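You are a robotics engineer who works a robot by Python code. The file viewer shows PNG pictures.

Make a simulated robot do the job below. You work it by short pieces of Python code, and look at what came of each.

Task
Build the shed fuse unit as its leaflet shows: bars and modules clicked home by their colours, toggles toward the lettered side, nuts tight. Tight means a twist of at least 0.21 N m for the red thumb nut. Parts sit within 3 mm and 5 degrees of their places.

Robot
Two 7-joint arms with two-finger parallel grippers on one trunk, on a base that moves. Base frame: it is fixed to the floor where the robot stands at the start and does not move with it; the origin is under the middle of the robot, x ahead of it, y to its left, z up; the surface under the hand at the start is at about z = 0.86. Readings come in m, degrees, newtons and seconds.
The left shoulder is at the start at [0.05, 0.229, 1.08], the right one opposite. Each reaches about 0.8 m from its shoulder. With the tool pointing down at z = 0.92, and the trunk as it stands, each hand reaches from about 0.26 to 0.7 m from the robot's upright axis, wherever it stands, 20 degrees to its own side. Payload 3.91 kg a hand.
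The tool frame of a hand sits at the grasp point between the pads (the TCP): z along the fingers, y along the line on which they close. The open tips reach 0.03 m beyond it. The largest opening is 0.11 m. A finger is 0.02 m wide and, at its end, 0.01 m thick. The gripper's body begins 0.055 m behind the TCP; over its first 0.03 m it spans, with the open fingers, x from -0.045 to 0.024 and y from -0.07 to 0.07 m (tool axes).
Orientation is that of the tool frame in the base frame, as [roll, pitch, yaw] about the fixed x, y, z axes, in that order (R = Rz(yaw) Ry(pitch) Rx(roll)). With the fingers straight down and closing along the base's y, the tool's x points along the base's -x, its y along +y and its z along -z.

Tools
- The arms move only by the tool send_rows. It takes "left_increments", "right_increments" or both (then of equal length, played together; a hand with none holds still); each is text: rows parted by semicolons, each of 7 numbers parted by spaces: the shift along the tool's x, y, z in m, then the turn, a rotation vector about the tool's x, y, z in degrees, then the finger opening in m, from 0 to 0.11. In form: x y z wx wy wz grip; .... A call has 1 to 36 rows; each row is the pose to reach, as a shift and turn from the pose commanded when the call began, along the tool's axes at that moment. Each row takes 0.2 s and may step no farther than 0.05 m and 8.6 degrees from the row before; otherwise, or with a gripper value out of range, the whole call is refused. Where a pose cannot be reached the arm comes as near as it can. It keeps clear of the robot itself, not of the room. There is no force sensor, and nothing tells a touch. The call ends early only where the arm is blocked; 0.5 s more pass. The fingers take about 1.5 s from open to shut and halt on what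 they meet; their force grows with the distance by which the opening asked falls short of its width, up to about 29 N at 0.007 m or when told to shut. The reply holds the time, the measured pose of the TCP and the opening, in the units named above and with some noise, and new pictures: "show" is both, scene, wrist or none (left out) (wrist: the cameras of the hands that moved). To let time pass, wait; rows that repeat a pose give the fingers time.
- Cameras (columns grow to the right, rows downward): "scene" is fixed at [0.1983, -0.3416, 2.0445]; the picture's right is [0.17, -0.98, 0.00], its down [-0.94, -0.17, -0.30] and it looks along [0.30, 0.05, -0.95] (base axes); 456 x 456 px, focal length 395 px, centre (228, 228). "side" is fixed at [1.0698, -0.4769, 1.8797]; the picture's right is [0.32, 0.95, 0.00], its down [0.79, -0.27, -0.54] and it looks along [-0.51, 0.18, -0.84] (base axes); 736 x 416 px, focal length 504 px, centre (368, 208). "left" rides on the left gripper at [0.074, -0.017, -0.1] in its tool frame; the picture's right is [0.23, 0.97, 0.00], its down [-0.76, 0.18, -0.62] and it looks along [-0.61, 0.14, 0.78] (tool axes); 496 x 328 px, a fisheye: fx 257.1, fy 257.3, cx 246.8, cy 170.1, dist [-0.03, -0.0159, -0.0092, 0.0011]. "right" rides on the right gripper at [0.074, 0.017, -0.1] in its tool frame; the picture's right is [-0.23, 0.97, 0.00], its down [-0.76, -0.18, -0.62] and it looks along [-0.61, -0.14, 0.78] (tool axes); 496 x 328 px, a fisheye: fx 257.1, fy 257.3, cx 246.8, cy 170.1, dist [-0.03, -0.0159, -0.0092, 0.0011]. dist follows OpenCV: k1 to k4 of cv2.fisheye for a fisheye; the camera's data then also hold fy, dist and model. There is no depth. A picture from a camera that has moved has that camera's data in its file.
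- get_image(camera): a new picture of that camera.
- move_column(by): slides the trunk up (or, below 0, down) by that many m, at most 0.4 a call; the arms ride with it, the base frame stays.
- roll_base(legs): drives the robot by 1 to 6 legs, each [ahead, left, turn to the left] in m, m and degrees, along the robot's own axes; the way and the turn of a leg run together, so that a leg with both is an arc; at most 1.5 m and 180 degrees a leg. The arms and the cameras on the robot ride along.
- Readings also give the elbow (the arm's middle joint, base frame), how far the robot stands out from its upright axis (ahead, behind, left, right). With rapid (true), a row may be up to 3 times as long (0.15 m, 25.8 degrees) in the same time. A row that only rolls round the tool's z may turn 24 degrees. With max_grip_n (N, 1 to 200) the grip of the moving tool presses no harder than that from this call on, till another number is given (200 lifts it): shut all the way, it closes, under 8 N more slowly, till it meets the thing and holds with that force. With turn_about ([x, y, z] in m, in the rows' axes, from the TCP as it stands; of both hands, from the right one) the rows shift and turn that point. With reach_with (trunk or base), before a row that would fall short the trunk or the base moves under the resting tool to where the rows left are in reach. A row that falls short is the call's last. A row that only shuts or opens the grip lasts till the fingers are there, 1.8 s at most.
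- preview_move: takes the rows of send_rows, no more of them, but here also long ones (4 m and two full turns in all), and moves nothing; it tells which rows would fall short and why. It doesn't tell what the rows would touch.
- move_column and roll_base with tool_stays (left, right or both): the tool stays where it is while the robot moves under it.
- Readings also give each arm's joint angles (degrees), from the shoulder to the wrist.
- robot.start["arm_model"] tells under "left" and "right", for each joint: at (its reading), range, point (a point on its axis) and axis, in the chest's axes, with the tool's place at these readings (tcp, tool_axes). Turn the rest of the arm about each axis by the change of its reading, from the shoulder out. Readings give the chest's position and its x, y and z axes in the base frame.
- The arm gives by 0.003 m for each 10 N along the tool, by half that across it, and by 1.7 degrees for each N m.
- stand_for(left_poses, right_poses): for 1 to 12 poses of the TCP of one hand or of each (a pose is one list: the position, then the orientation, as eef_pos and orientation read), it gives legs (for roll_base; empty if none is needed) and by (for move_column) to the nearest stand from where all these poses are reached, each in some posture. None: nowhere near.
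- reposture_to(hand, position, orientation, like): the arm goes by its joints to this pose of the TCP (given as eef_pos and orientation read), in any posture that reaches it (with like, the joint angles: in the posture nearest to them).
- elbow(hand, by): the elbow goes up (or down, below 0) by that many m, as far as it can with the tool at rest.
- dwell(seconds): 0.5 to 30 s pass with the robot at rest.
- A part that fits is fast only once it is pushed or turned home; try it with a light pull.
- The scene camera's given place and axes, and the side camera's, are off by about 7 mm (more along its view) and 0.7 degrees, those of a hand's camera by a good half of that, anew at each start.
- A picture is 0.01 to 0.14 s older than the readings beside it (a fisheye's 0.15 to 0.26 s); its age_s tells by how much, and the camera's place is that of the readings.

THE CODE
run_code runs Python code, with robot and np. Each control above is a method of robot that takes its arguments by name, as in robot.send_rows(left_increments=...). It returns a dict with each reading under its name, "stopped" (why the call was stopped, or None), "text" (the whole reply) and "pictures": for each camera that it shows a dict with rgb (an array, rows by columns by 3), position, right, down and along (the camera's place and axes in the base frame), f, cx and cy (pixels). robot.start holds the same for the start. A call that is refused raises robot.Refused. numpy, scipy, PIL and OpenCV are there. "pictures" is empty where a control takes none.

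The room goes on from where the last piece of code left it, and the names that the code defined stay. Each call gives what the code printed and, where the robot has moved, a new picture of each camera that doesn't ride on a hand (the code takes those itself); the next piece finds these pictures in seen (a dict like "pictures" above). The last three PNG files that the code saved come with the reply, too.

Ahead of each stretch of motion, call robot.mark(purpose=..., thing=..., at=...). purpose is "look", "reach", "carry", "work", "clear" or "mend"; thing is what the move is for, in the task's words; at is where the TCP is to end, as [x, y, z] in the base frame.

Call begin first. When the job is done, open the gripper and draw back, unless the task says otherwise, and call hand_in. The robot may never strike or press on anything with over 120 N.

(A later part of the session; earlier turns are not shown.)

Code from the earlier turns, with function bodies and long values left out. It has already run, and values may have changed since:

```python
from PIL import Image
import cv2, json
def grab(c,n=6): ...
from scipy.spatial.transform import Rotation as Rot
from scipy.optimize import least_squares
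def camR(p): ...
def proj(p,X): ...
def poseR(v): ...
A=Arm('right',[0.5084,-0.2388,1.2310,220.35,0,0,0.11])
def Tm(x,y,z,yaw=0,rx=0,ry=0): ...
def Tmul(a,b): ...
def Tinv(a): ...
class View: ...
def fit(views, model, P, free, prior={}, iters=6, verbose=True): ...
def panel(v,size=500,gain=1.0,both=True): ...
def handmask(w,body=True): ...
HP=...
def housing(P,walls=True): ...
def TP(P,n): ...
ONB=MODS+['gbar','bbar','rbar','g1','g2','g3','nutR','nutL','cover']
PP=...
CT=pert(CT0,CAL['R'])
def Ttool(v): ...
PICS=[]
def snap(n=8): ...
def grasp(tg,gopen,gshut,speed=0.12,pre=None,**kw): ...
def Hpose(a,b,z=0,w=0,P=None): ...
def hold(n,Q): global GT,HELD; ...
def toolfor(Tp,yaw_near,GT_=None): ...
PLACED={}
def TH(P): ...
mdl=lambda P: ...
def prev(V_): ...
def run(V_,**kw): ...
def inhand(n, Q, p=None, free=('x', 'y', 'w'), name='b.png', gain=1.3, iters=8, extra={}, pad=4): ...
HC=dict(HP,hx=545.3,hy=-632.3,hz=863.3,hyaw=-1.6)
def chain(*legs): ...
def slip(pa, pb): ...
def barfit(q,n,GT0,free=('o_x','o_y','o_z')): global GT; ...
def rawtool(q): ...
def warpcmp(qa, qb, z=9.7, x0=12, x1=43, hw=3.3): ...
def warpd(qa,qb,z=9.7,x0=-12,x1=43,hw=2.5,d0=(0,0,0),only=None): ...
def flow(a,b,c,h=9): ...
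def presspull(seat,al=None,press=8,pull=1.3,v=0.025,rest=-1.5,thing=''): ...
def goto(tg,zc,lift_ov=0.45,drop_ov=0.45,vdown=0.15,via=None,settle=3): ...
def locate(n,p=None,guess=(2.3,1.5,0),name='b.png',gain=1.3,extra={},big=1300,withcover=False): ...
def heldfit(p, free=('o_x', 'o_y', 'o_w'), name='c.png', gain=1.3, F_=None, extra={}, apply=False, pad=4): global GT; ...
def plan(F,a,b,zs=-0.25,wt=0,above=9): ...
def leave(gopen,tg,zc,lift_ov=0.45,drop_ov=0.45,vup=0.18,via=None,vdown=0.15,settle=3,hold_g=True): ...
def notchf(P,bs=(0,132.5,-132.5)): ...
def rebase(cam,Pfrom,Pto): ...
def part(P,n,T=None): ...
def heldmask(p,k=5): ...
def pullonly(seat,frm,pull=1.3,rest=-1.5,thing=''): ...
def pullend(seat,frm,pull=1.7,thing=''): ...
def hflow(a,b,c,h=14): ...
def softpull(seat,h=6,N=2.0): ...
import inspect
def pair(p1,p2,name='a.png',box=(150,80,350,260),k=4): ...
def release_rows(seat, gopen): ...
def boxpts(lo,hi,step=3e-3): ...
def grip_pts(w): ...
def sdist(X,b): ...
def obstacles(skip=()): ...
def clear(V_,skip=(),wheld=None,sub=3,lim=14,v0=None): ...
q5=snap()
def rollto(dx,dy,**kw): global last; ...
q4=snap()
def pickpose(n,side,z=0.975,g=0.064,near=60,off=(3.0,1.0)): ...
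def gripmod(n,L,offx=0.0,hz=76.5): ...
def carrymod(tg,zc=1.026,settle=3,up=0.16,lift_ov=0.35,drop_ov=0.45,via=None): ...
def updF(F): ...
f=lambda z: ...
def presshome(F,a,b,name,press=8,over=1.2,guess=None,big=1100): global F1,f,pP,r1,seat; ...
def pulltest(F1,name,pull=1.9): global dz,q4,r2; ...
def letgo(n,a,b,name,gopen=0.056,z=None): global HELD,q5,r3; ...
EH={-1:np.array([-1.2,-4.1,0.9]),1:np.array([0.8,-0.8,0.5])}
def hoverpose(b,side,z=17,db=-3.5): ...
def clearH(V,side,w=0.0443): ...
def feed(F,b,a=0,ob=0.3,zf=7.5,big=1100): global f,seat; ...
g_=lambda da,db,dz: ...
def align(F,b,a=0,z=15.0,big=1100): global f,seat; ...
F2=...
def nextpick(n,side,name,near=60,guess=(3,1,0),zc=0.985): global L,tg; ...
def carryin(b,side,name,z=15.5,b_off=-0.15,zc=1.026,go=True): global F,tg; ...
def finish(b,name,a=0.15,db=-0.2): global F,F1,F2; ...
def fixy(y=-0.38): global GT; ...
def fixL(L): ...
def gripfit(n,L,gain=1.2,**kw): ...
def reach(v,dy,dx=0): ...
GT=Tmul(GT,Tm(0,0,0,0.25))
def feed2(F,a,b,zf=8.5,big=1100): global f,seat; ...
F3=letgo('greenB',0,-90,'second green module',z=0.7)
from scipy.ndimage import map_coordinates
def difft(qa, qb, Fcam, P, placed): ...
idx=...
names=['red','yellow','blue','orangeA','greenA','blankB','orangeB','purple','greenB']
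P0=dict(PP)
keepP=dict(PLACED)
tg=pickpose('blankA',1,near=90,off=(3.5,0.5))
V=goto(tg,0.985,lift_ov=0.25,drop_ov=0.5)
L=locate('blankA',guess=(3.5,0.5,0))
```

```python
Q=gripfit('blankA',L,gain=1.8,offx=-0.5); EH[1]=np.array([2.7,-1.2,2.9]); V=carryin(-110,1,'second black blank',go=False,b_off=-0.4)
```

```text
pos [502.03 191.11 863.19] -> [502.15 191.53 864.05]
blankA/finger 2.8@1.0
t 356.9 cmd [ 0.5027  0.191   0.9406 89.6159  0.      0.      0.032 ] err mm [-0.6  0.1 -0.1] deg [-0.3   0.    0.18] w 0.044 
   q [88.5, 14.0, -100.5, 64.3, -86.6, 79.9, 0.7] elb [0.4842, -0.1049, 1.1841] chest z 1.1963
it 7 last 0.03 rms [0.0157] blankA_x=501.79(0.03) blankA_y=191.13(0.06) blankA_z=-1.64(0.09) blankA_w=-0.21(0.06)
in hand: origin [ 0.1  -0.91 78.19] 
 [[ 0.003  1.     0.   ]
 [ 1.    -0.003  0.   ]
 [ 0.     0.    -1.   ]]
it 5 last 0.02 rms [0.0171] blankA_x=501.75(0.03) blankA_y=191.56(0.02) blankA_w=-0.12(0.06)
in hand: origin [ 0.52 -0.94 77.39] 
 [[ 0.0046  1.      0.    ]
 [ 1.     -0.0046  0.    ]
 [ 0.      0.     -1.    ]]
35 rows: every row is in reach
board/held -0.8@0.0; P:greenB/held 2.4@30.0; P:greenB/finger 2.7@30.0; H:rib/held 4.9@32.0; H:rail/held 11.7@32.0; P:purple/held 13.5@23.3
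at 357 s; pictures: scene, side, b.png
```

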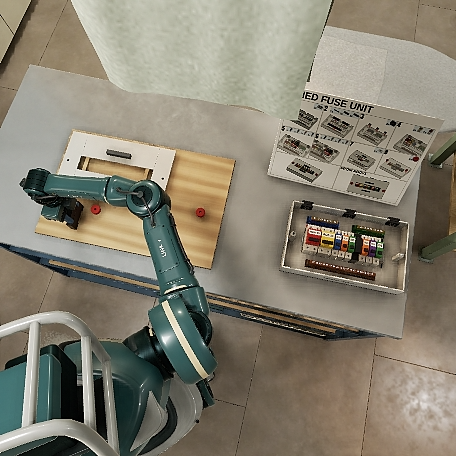

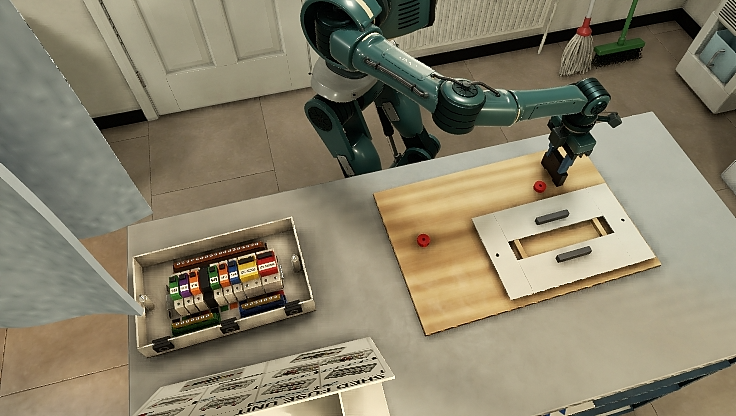

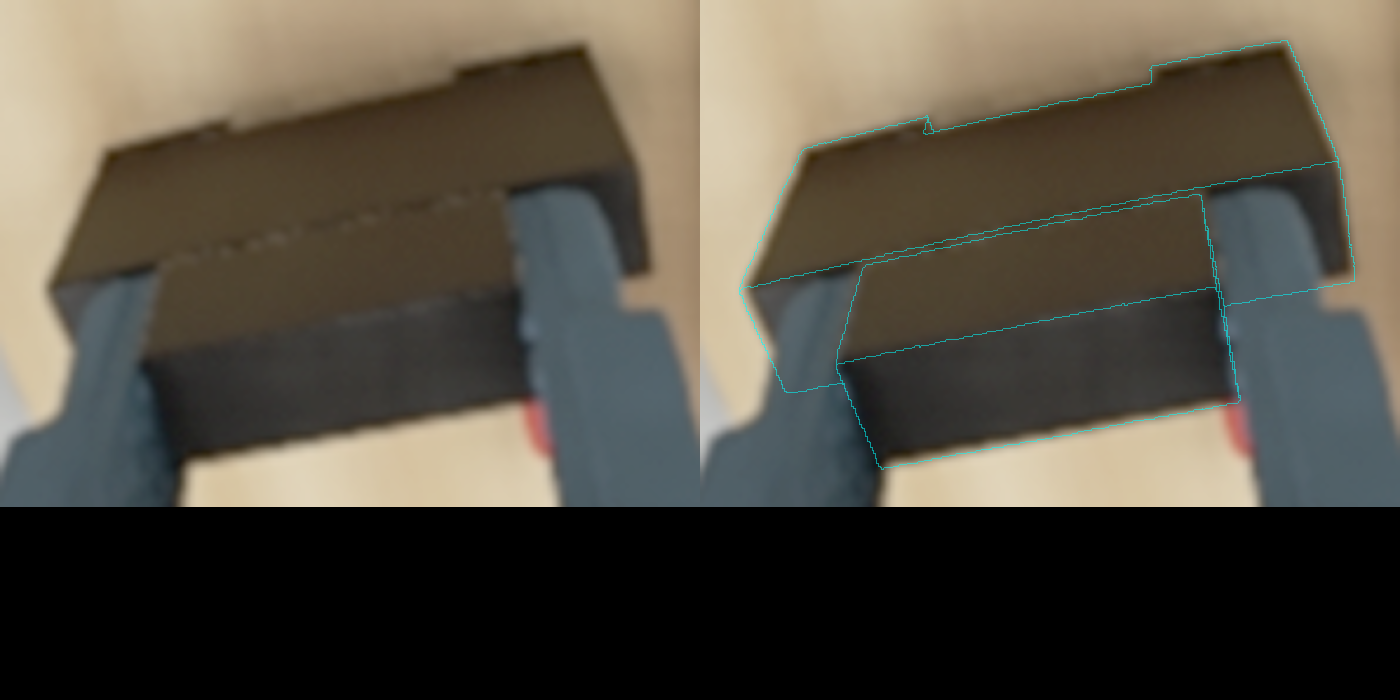

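```python
def hoverpose(b,side,z=17,db=-3.5):
    tg=toolfor(Hpose(0,b+db,z,0,HC),90*side); tg[:3]-=EH[side]*1e-3; tg[3]-=0.38; tg[6]=0.032; return tg
F=carryin(-110,1,'second black blank',b_off=-0.4)
```

```text
35 rows: every row is in reach
board/held -0.8@0.0; P:greenB/held 2.1@30.0; P:greenB/finger 2.6@30.0; H:rib/held 4.9@32.0; H:rail/held 11.7@32.0; P:purple/held 13.4@23.3
t 364.0 cmd [ 0.5404 -0.7413  0.954  87.7589 -0.      0.      0.032 ] err mm [ 2.5 -0.8  3.2] deg [-0.3  -0.09  0.04] w 0.044 
   q [101.9, 117.3, -100.5, 41.7, -93.9, 85.8, -122.5] elb [0.3061, -0.5512, 1.1728] chest z 1.1991
it 5 last 0.07 rms [0.0302] v_h_0=-1.34(0.07) v_h_1=-0.37(0.07) v_h_2=-0.30(0.04) v_h_3=-0.14(0.03) v_h_4=0.33(0.02) v_h_5=-0.01(0.02)
tool - cmd mm [ 2.19 -0.82  3.1 ] deg [-0.2  -0.2   0.22]
blankA in housing frame: a,b,z [  -0.23 -110.3    15.69] yaw,ry,rx [-0.16 -0.21 -0.19]
it 8 last 0.02 rms [0.0384] o_x=-0.39(0.10) o_y=0.38(0.10) o_w=1.12(0.34)
refit: in tool [ 0.9  -0.78 77.39] in housing [  -0.62 -109.92   15.69] [ 0.96 -0.21 -0.2 ]
at 364 s; pictures: scene, side, b.png, c.png
```

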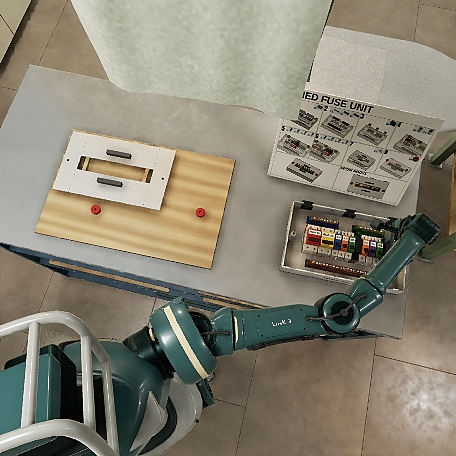

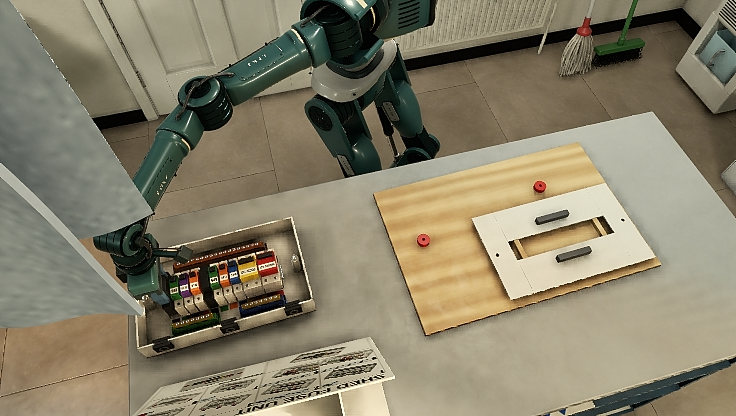

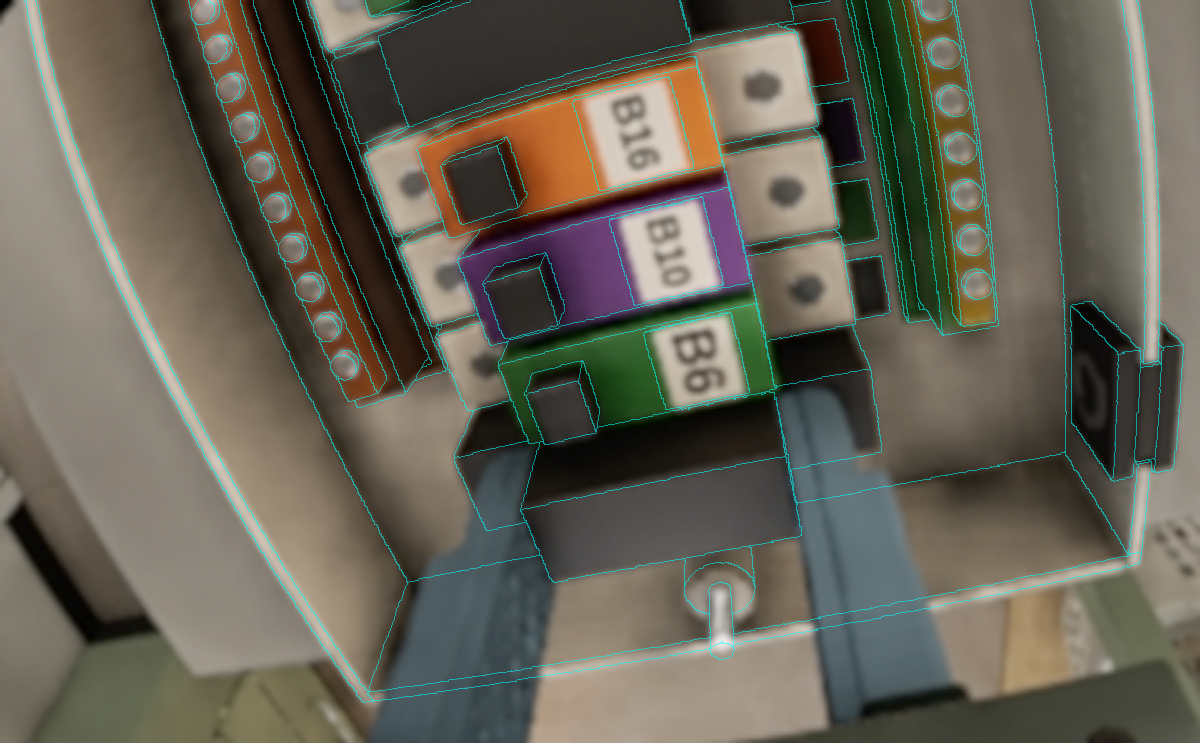

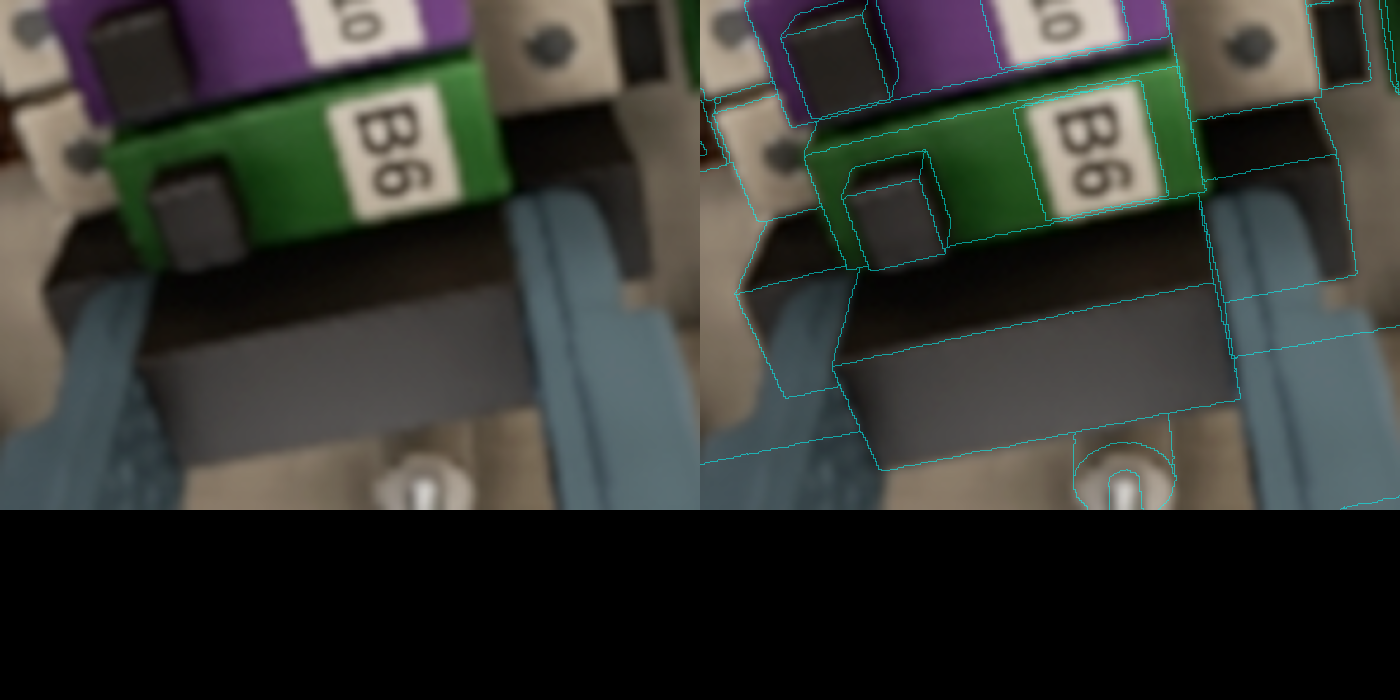

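```python
ok=finish(-110,'second black blank',a=0.35,db=-0.2); print(ok)
```

```text
t 365.3 cmd [ 0.5408 -0.7412  0.9468 87.7589 -0.      0.      0.032 ] err mm [2.8 1.1 4. ] deg [-0.3  -0.09  0.04] w 0.044 
   q [102.9, 117.2, -102.2, 41.3, -93.6, 84.9, -122.6] elb [0.3103, -0.5548, 1.1664] chest z 1.1991
it 8 last 0.1 rms [0.0318] v_h_0=-0.55(0.06) v_h_1=-1.17(0.06) v_h_2=1.67(0.03) v_h_3=-0.04(0.02) v_h_4=0.29(0.02) v_h_5=-0.06(0.02)
tool - cmd mm [ 2.22 -1.04  3.11] deg [-0.09 -0.17  0.23]
blankA in housing frame: a,b,z [   0.16 -110.29    8.52] yaw,ry,rx [-0.15 -0.17 -0.08]
it 8 last 0.05 rms [0.0314] v_h_0=-0.56(0.06) v_h_1=0.07(0.06) v_h_2=0.08(0.03) v_h_3=0.04(0.02) v_h_4=0.26(0.02) v_h_5=-0.09(0.02)
tool - cmd mm [ 2.24 -1.11  3.03] deg [-0.   -0.16  0.23]
blankA in housing frame: a,b,z [   0.16 -110.24    8.43] yaw,ry,rx [-0.15 -0.16  0.  ]
t 367.0 cmd [ 0.5409 -0.7412  0.9314 87.7589  0.      0.      0.032 ] err mm [ 2.7 -0.8 11.8] deg [-0.3   0.01  0.04] w 0.044 
   q [105.8, 116.5, -104.0, 39.4, -94.9, 84.6, -123.5] elb [0.3122, -0.5498, 1.1595] chest z 1.1977
it 6 last 0.04 rms [0.0298] v_h_0=-0.18(0.06) v_h_1=0.11(0.06) v_h_2=-0.13(0.03) v_h_3=-0.02(0.02) v_h_4=0.17(0.02) v_h_5=-0.06(0.02)
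tool - cmd mm [ 2.42 -1.21 10.23] deg [-0.05 -0.08  0.15]
blankA in housing frame: a,b,z [   0.36 -110.36    0.2 ] yaw,ry,rx [-0.23 -0.08 -0.04]
it 8 last 0.11 rms [0.0308] v_h_0=-0.41(0.06) v_h_1=0.03(0.06) v_h_2=-0.04(0.03) v_h_3=-0.04(0.02) v_h_4=0.19(0.02) v_h_5=-0.07(0.02)
tool - cmd mm [ 2.42 -1.3   1.54] deg [-0.07 -0.09  0.18]
blankA in housing frame: a,b,z [   0.38 -110.47    0.31] yaw,ry,rx [-0.2  -0.09 -0.07]
t 368.1 reading moved [ 0.1 -0.1  0. ] picture moved [ 0.01 -0.11  0.11]
True
at 368 s; pictures: scene, side, b.png, c.png
```

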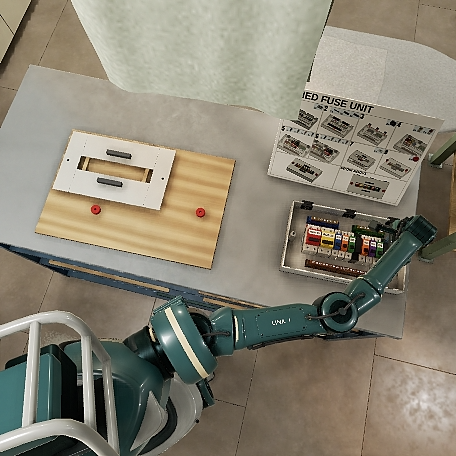

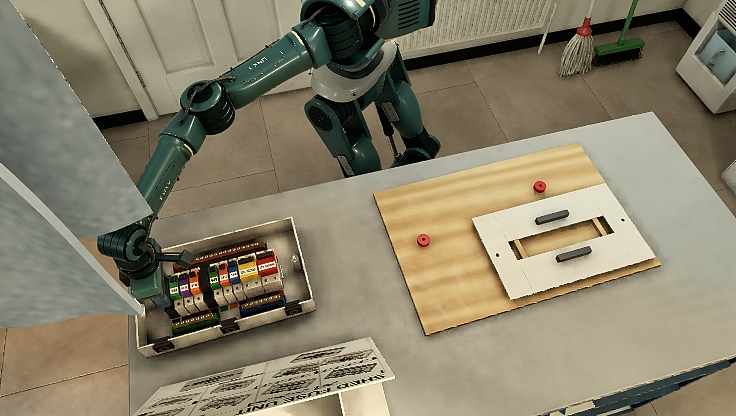

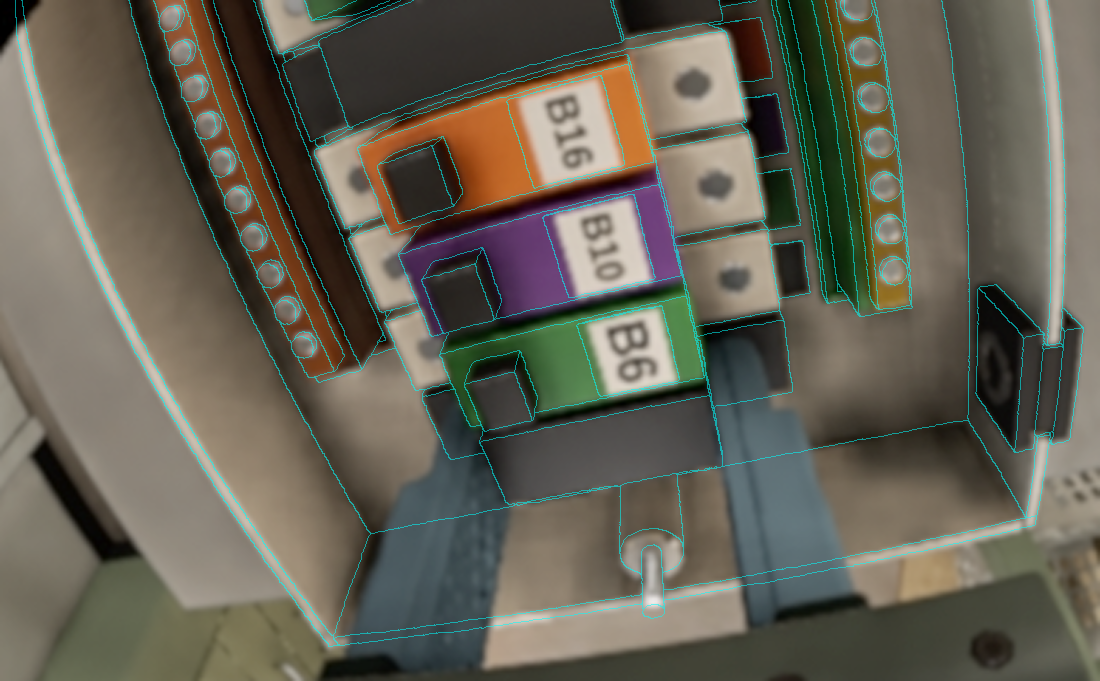

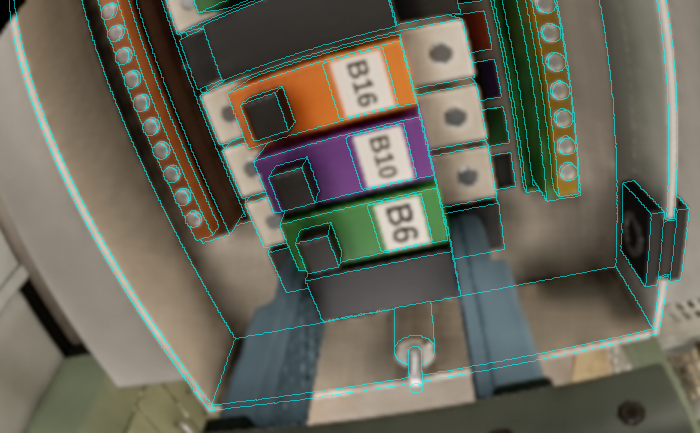

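```python
F3=letgo('blankA',0,-110,'second black blank',z=0.7)
print(difft(q4,q5,F2['cam'],P0,PLACED),difft(pP,q4,F2['cam'],P0,PLACED))
sd=grab('side',12); sc=grab('scene',12)
a=cv2.resize(sd['rgb'][170:310,460:670],None,fx=5,fy=5,interpolation=cv2.INTER_CUBIC); b=cv2.resize(sc['rgb'][120:225,40:190],None,fx=7,fy=7,interpolation=cv2.INTER_CUBIC)
Image.fromarray(np.vstack([a,b])).save('a.png')
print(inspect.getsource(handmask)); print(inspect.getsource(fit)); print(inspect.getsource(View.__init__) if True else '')
```

```text
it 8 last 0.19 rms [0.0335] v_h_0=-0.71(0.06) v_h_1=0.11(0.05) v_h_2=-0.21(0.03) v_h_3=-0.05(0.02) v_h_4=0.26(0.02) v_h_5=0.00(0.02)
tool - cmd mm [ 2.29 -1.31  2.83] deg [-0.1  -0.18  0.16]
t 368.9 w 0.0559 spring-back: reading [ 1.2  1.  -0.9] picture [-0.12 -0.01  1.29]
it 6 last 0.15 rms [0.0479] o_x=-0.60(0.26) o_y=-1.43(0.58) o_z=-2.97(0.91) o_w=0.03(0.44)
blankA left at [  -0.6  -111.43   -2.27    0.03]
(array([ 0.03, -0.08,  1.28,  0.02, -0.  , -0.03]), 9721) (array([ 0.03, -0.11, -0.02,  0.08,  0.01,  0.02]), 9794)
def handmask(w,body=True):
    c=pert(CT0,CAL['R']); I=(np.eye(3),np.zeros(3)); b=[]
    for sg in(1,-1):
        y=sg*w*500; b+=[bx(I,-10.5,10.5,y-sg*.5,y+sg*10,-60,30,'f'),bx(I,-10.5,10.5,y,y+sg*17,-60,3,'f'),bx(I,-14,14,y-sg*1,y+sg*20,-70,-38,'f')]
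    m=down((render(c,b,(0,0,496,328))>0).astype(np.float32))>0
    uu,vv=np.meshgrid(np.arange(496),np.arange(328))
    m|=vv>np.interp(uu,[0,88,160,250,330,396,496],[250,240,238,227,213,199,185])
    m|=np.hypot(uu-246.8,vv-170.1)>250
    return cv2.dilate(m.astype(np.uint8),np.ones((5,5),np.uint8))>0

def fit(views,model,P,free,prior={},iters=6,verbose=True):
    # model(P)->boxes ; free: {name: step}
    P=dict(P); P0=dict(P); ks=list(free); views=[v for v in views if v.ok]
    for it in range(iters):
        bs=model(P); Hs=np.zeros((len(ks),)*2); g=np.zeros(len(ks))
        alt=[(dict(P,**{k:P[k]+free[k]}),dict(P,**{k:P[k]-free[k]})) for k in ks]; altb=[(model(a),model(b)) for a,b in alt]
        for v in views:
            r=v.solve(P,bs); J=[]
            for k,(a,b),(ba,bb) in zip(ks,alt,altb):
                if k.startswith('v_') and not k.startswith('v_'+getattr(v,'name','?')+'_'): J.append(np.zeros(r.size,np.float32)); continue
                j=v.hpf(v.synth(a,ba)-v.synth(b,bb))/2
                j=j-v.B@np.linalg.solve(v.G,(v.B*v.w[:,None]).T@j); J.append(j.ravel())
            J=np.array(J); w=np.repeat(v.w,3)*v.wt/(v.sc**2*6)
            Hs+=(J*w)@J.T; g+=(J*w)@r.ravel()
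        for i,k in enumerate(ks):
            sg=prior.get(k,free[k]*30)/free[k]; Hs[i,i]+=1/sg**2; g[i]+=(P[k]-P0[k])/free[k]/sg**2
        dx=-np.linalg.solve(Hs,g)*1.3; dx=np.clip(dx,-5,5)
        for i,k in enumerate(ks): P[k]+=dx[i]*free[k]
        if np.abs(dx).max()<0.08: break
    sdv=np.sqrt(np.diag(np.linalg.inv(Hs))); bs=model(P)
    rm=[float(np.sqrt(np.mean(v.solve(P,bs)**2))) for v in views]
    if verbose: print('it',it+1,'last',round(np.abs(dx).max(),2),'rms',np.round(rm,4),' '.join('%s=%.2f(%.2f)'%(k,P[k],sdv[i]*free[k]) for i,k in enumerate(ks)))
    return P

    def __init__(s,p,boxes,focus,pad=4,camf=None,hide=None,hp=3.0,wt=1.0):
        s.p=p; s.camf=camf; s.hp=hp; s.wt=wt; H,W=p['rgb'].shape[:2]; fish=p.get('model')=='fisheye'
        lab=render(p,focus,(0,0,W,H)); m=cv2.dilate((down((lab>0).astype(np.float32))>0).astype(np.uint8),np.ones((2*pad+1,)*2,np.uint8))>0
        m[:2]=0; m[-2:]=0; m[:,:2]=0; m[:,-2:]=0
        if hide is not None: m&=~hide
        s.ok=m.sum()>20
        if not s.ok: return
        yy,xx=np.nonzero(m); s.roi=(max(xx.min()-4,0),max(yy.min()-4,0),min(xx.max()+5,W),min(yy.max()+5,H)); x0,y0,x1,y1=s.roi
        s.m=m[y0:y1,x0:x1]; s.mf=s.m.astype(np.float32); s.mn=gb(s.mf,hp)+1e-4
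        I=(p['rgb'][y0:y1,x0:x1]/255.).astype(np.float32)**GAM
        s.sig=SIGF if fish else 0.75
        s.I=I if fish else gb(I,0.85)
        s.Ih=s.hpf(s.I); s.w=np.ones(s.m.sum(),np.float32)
at 369 s; pictures: scene, side, b.png, a.png
```

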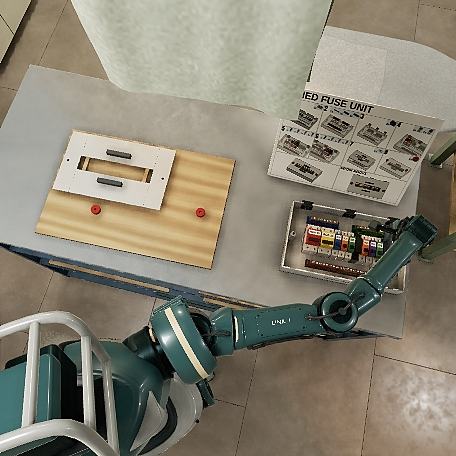

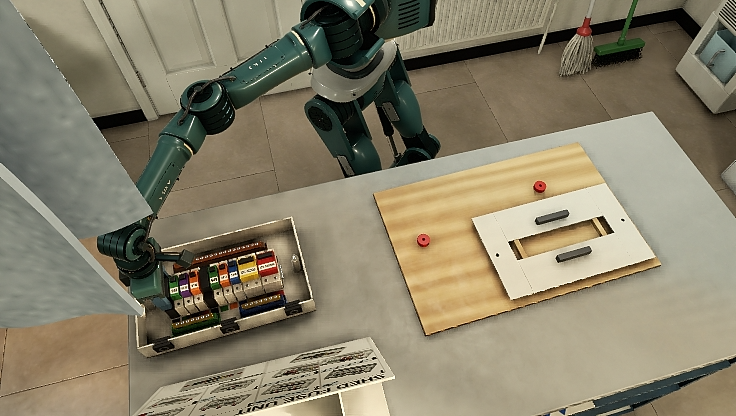

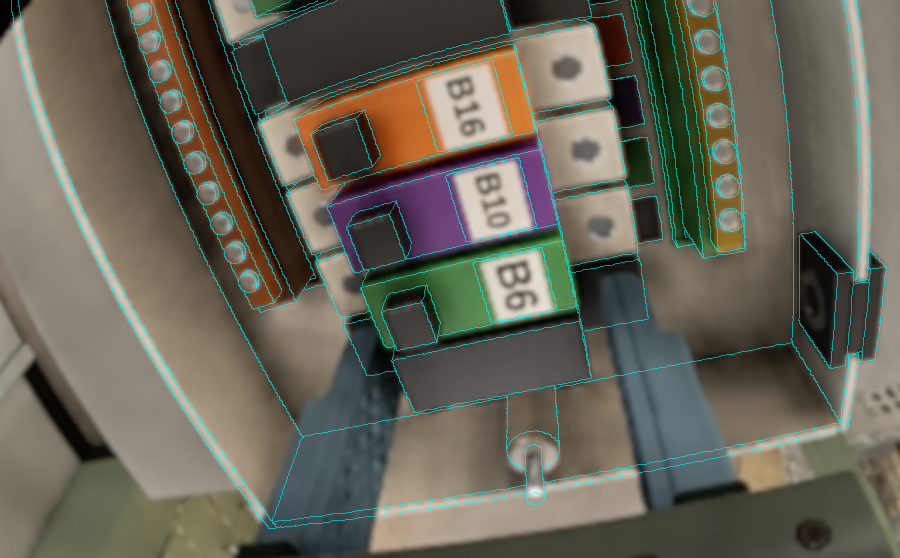

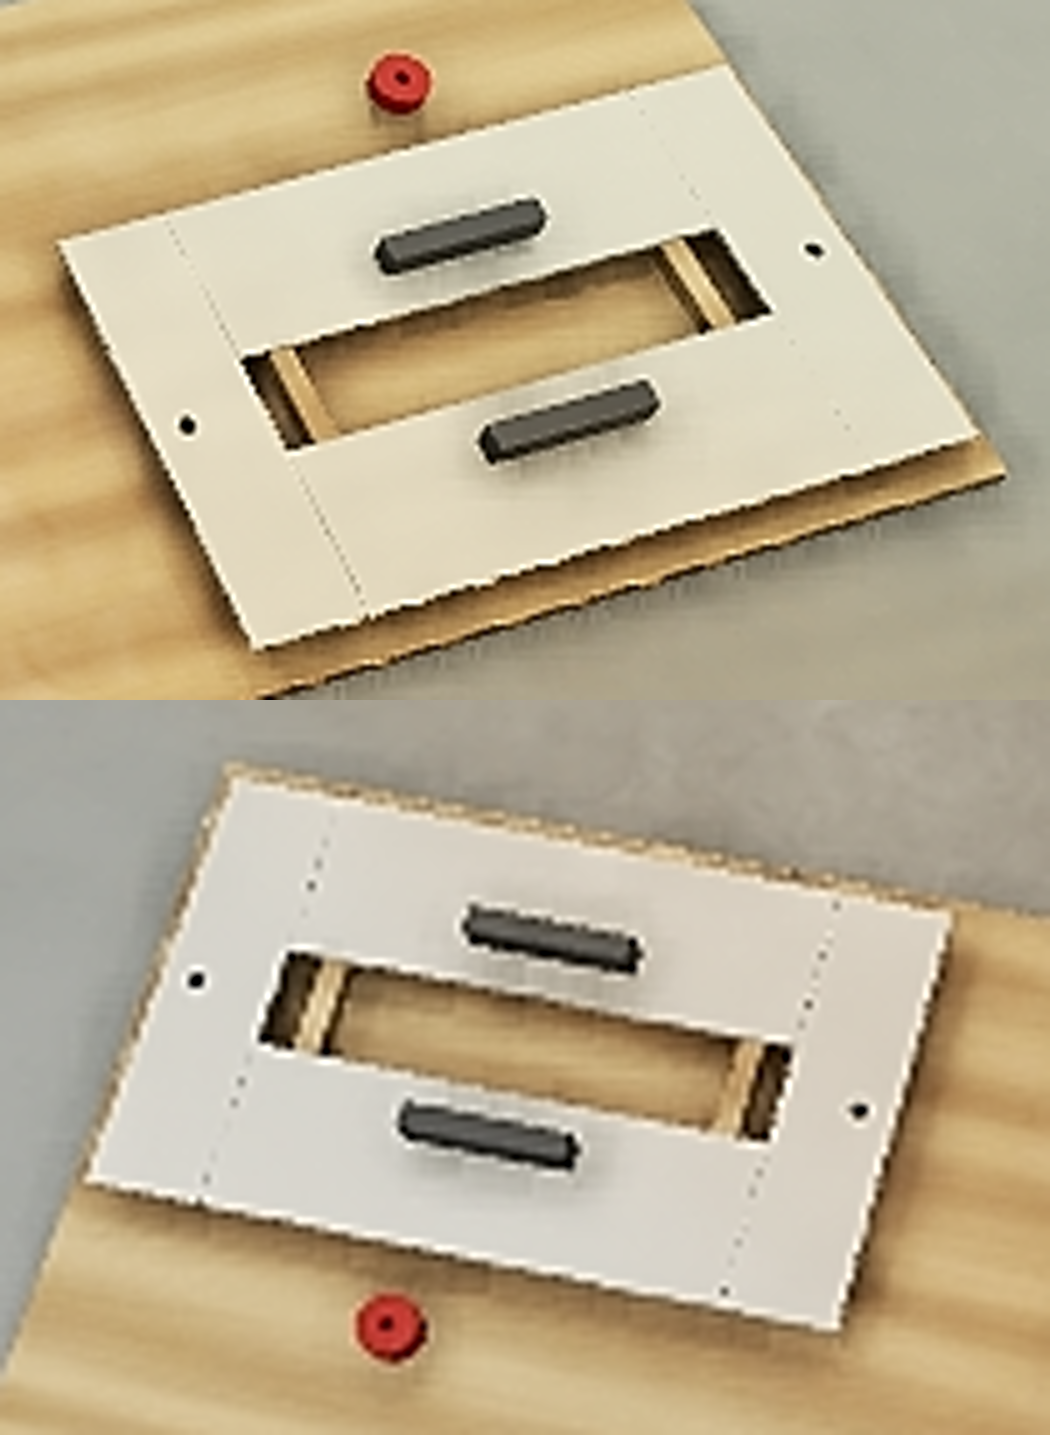

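```python
Tc_=TP(PP,'cover'); hp_=Tc_[0]@np.array([-PP['ha'],0,0])*1e-3+Tc_[1]; print(hp_)
tg=np.array([hp_[0]-0.002,hp_[1]-0.001,0.955,90+PP['cover_w'],0,0,0.04])
V=goto(tg,0.985,lift_ov=0.25,drop_ov=0.7); 
if prev(V):
    clear(V); robot.mark(purpose='reach',thing='cover, by its near handle',at=[tg[0],tg[1],0.913]); run(V); p=snap()
    Image.fromarray(cv2.resize(p['rgb'],None,fx=2.5,fy=2.5,interpolation=cv2.INTER_CUBIC)).save('a.png')
    L=locate('cover',guess=(2,1,0))
```

```text
[0.6292 0.1145 0.8788]
26 rows: every row is in reach
P:blankA/finger 1.8@0.0; P:greenB/finger 1.8@0.0
t 374.2 cmd [ 0.6272  0.1135  0.955  87.8084  0.      0.      0.04  ] err mm [-1.5 -0.3 -0.7] deg [ 0.01  0.2  -0.01] w 0.0403 
   q [89.8, 25.6, -100.8, 56.7, -84.0, 80.8, -16.9] elb [0.5103, -0.1607, 1.1893] chest z 1.1955
it 7 last 0.27 rms [0.0174] v_h_0=2.58(0.08) v_h_1=0.46(0.08) v_h_2=2.00(0.04) v_h_3=0.07(0.02) v_h_4=-0.52(0.02) v_h_5=-0.03(0.02)
tool - cmd mm [ 2.95 -0.8  -1.36] deg [ 0.17  0.39 -0.3 ]
it 6 last 0.06 rms [0.0165] cover_x=678.95(0.01) cover_y=113.12(0.05) cover_w=-2.24(0.01)
cover moved from the first estimate [np.float64(0.02), np.float64(0.47), np.float64(-0.05)] cmd frame [676.5  113.95 880.48] -1.94
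at 374 s; pictures: scene, side, a.png, b.png
```

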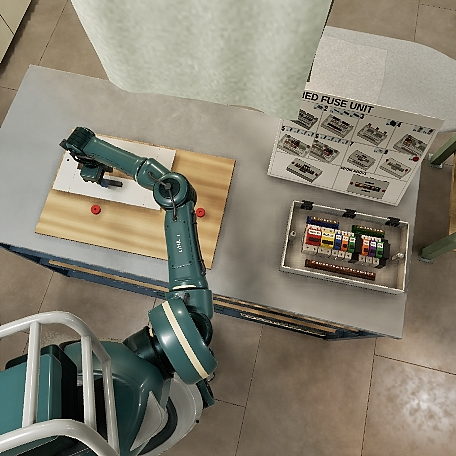

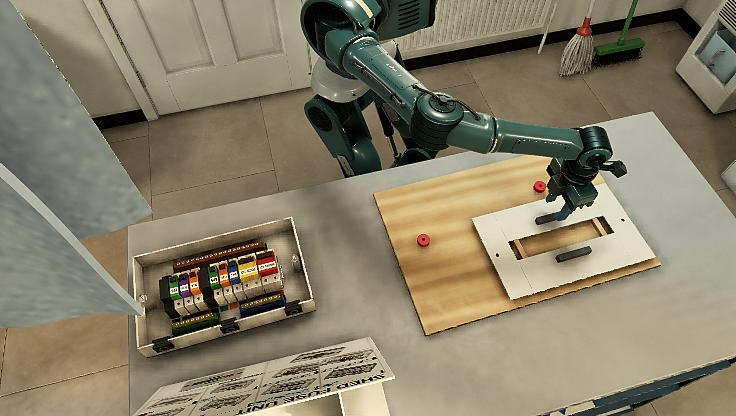

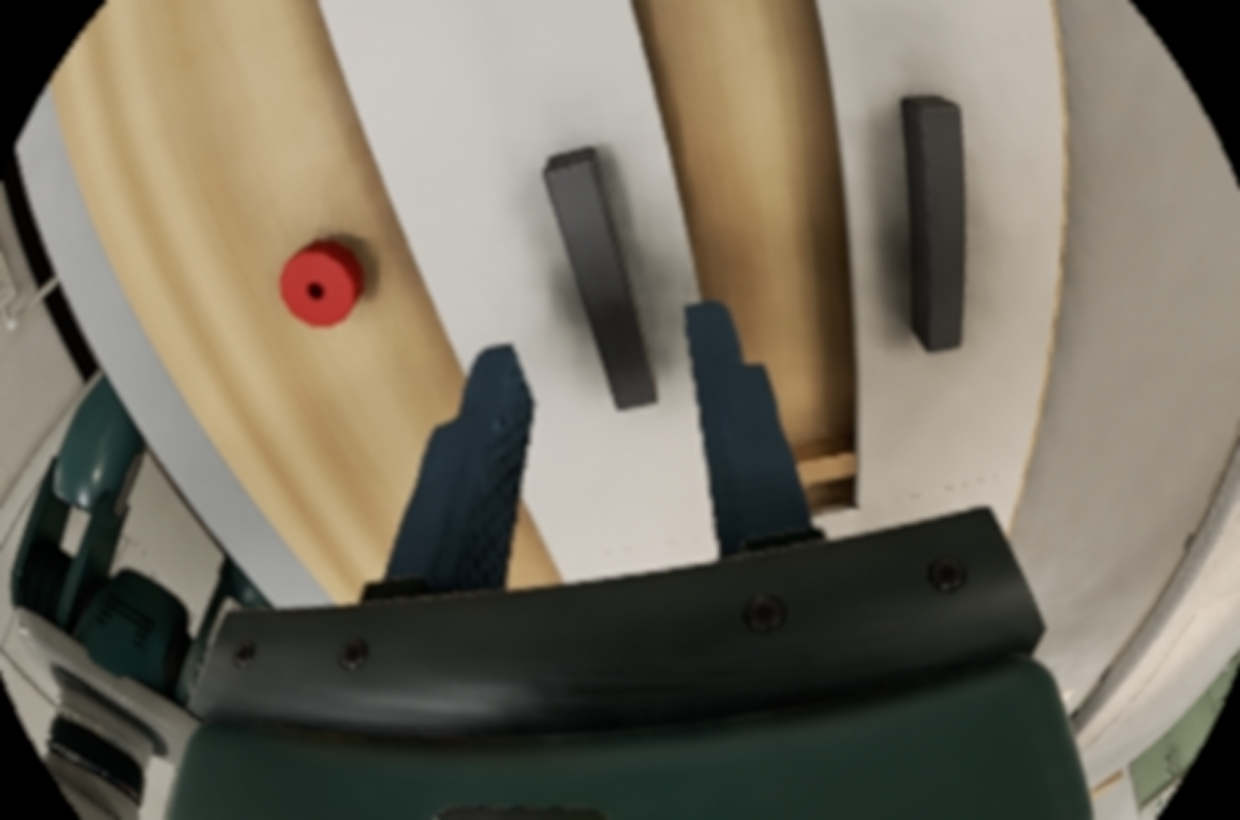

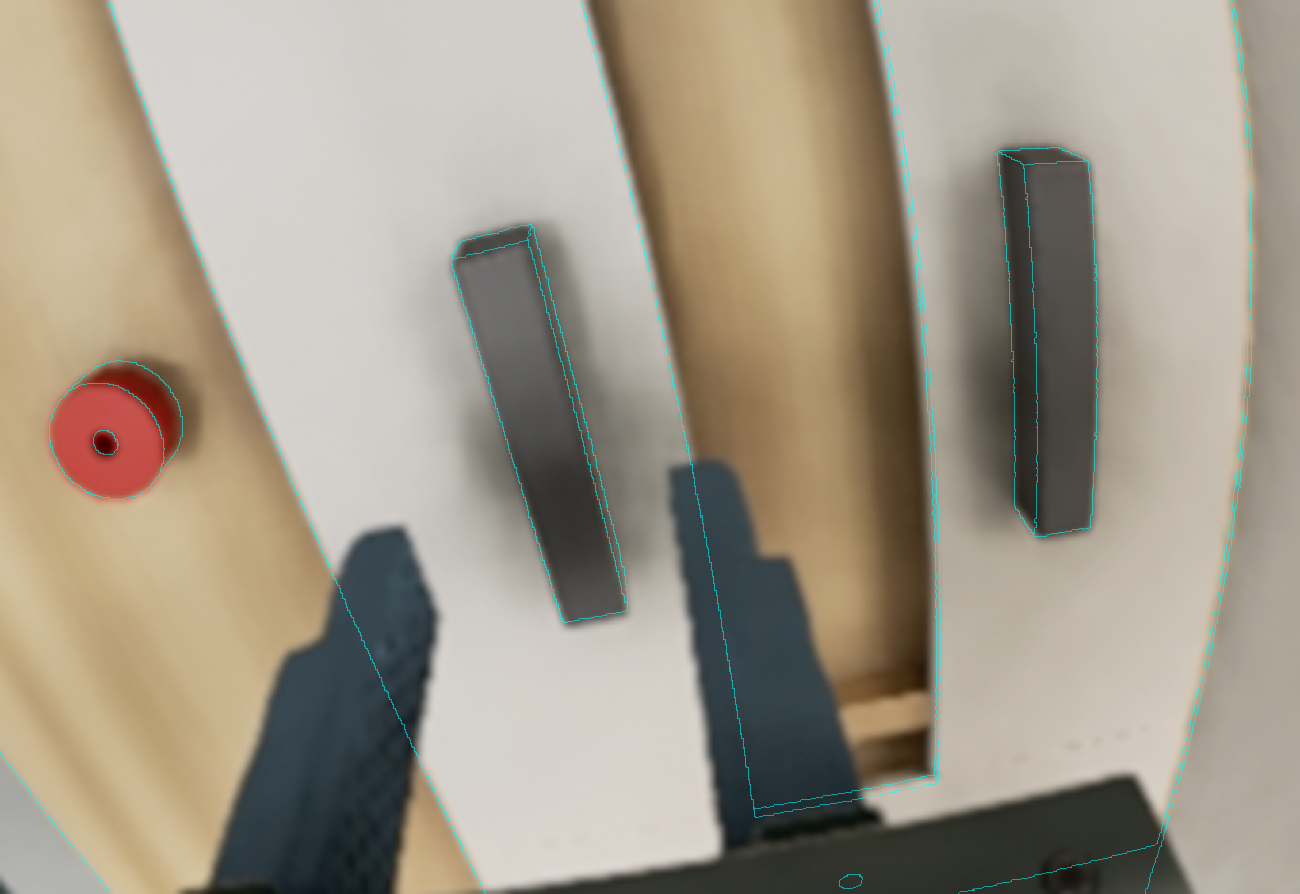

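```python
w=L['w']; hp_=L['pos'][:2]+Rot.from_euler('z',w,degrees=True).as_matrix()[:2,:2]@np.array([-PP['ha'],1.5])*1e-3
tg=np.array([hp_[0],hp_[1],0.9139,90+w,0,0,0.03]); tg[:2]+=(poseR(tg)@np.array([0,0.6,0])*1e-3)[:2]
r=grasp(tg,0.03,0.002,speed=0.09); pg=snap()
Q=dict(PP); Q.update(cover_x=L['pos'][0]*1e3,cover_y=L['pos'][1]*1e3,cover_w=w,cover_z=L['pos'][2]*1e3-PP['bz']-0.3)
Q=inhand('cover',Q,free=('x','y','z','w','rx','ry'),gain=1.1,iters=10); hold('cover',Q)
```

```text
t 376.2 cmd [ 0.6274  0.1171  0.9139 88.0618  0.      0.      0.002 ] err mm [-0.2  1.2  0.9] deg [-0.19  0.31  0.24] w 0.0136 
   q [85.5, 23.2, -101.4, 52.2, -84.9, 77.3, -19.2] elb [0.5078, -0.1482, 1.1675] chest z 1.1955
it 10 last 0.06 rms [0.0199] cover_x=676.85(0.02) cover_y=113.55(0.04) cover_z=15.18(0.03) cover_w=-2.07(0.02) cover_rx=0.06(0.04) cover_ry=-0.02(0.03)
in hand: origin [-1.88 49.56 34.72] 
 [[-0.0023  1.     -0.0011]
 [ 1.      0.0023 -0.0004]
 [-0.0004 -0.0011 -1.    ]]
at 376 s; pictures: scene, side, b.png
```

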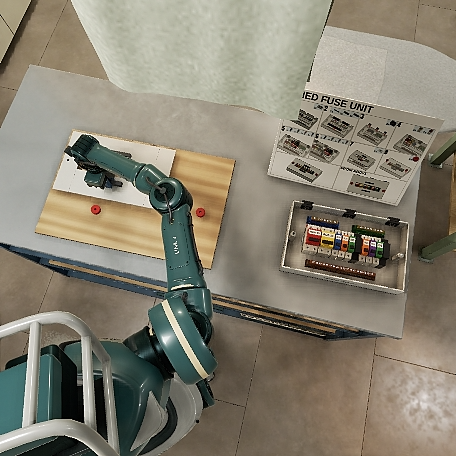

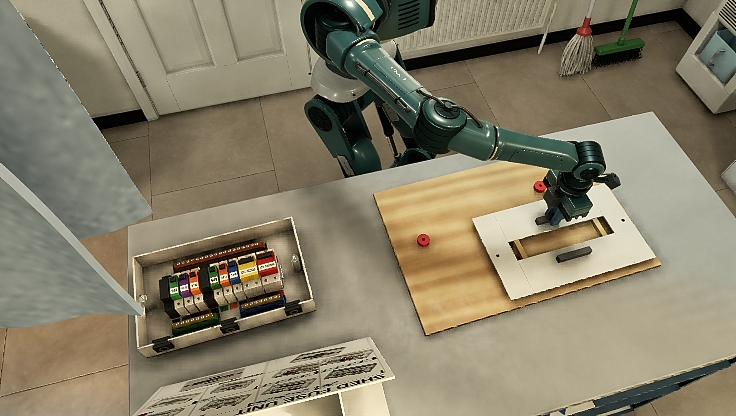

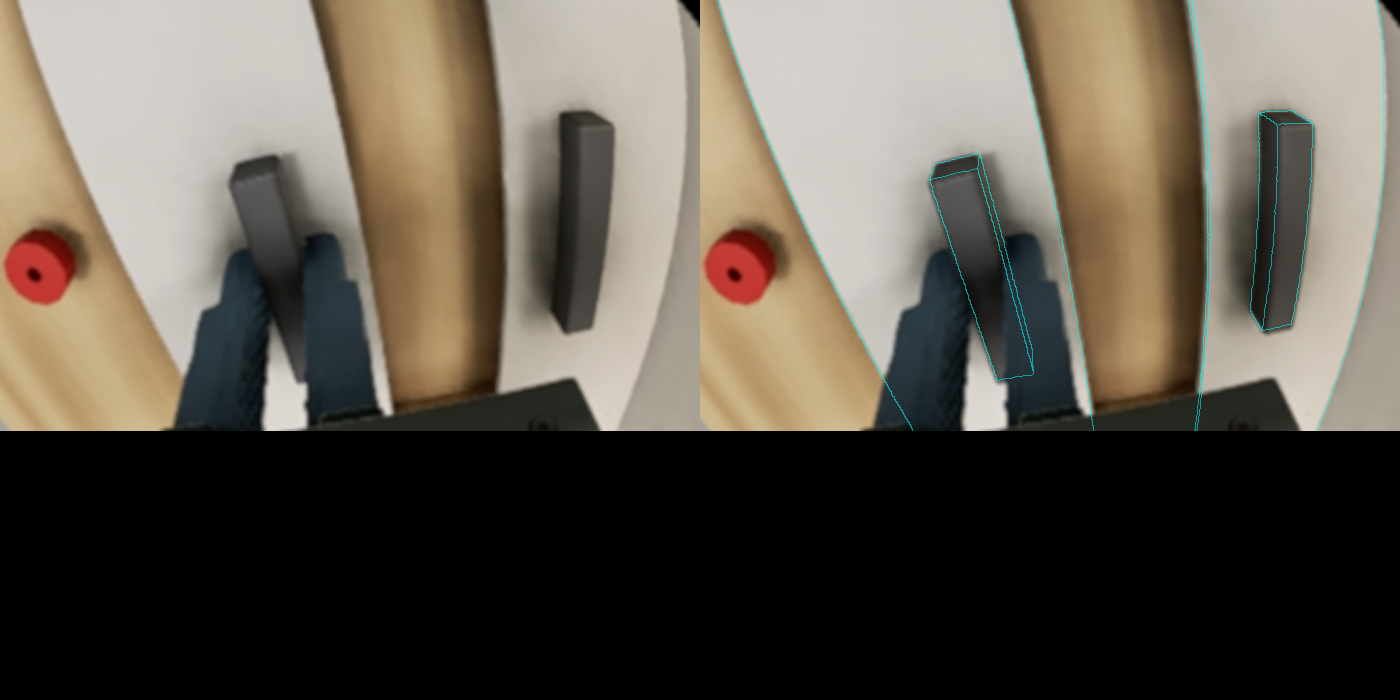

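```python
tgC=toolfor(Hpose(0,0,48,0,HC),88); robot.mark(purpose='carry',thing='cover, onto the housing',at=list(tgC[:3]))
r=A.go([(A.W(dz=0.022),0.06)],settle=2); p=snap(); ONB.remove('cover')
def coverfit(p,stat=(),name='c.png',free=('o_x','o_y','o_z','o_w','o_rx','o_ry'),cam=None,Tt=None,extra={},P_={}):
    cam=cam or p; Tt=Tt or Ttool(p['cmd']); P=dict(PP,o_x=0.,o_y=0.,o_z=0.,o_w=0.,o_rx=0.,o_ry=0.); P.update(P_)
    oT=lambda P:Tmul(GT,Tm(P['o_x']/1e3,P['o_y']/1e3,P['o_z']/1e3,P['o_w'],P['o_rx'],P['o_ry']))
    mdl=lambda P:list(stat)+part(P,'cover',Tmul(Tt,oT(P)))
    for stp in(2,1):
        v=View(cam,None,part(P,'cover',Tmul(Tt,oT(P))),hide=handmask(p['w']),hp=2.5*stp,pad=4)
        P=fit([v],mdl,P,{k:stp*(.3 if k in('o_x','o_y','o_z') else .15) for k in free}|extra,iters=8,verbose=stp==1)
    G=oT(P); print('in tool',np.round(G[1]*1e3,2),'euler',np.round(Rot.from_matrix(np.array([[0,1,0],[1,0,0],[0,0,-1.]]).T@G[0]).as_euler('ZYX',degrees=True),2))
    a=panel(v,700,1.1); Image.fromarray(np.hstack([a[:700],a[700:]])[:470]).save(name); return G
G1=coverfit(p)
```

```text
t 377.9 cmd [ 0.6274  0.1171  0.9359 88.0618  0.      0.      0.002 ] err mm [0.1 0.9 1. ] deg [-0.18  0.51  0.34] w 0.0135 
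   q [87.7, 23.9, -100.7, 53.5, -84.3, 79.6, -18.8] elb [0.5072, -0.1523, 1.1785] chest z 1.1954
it 8 last 0.19 rms [0.0201] o_x=-0.11(0.02) o_y=0.10(0.04) o_z=0.12(0.04) o_w=-0.07(0.02) o_rx=0.14(0.05) o_ry=-0.11(0.03)
in tool [-1.78 49.45 34.6 ] euler [-0.2  -0.13  0.2 ]
at 378 s; pictures: scene, side, c.png
```

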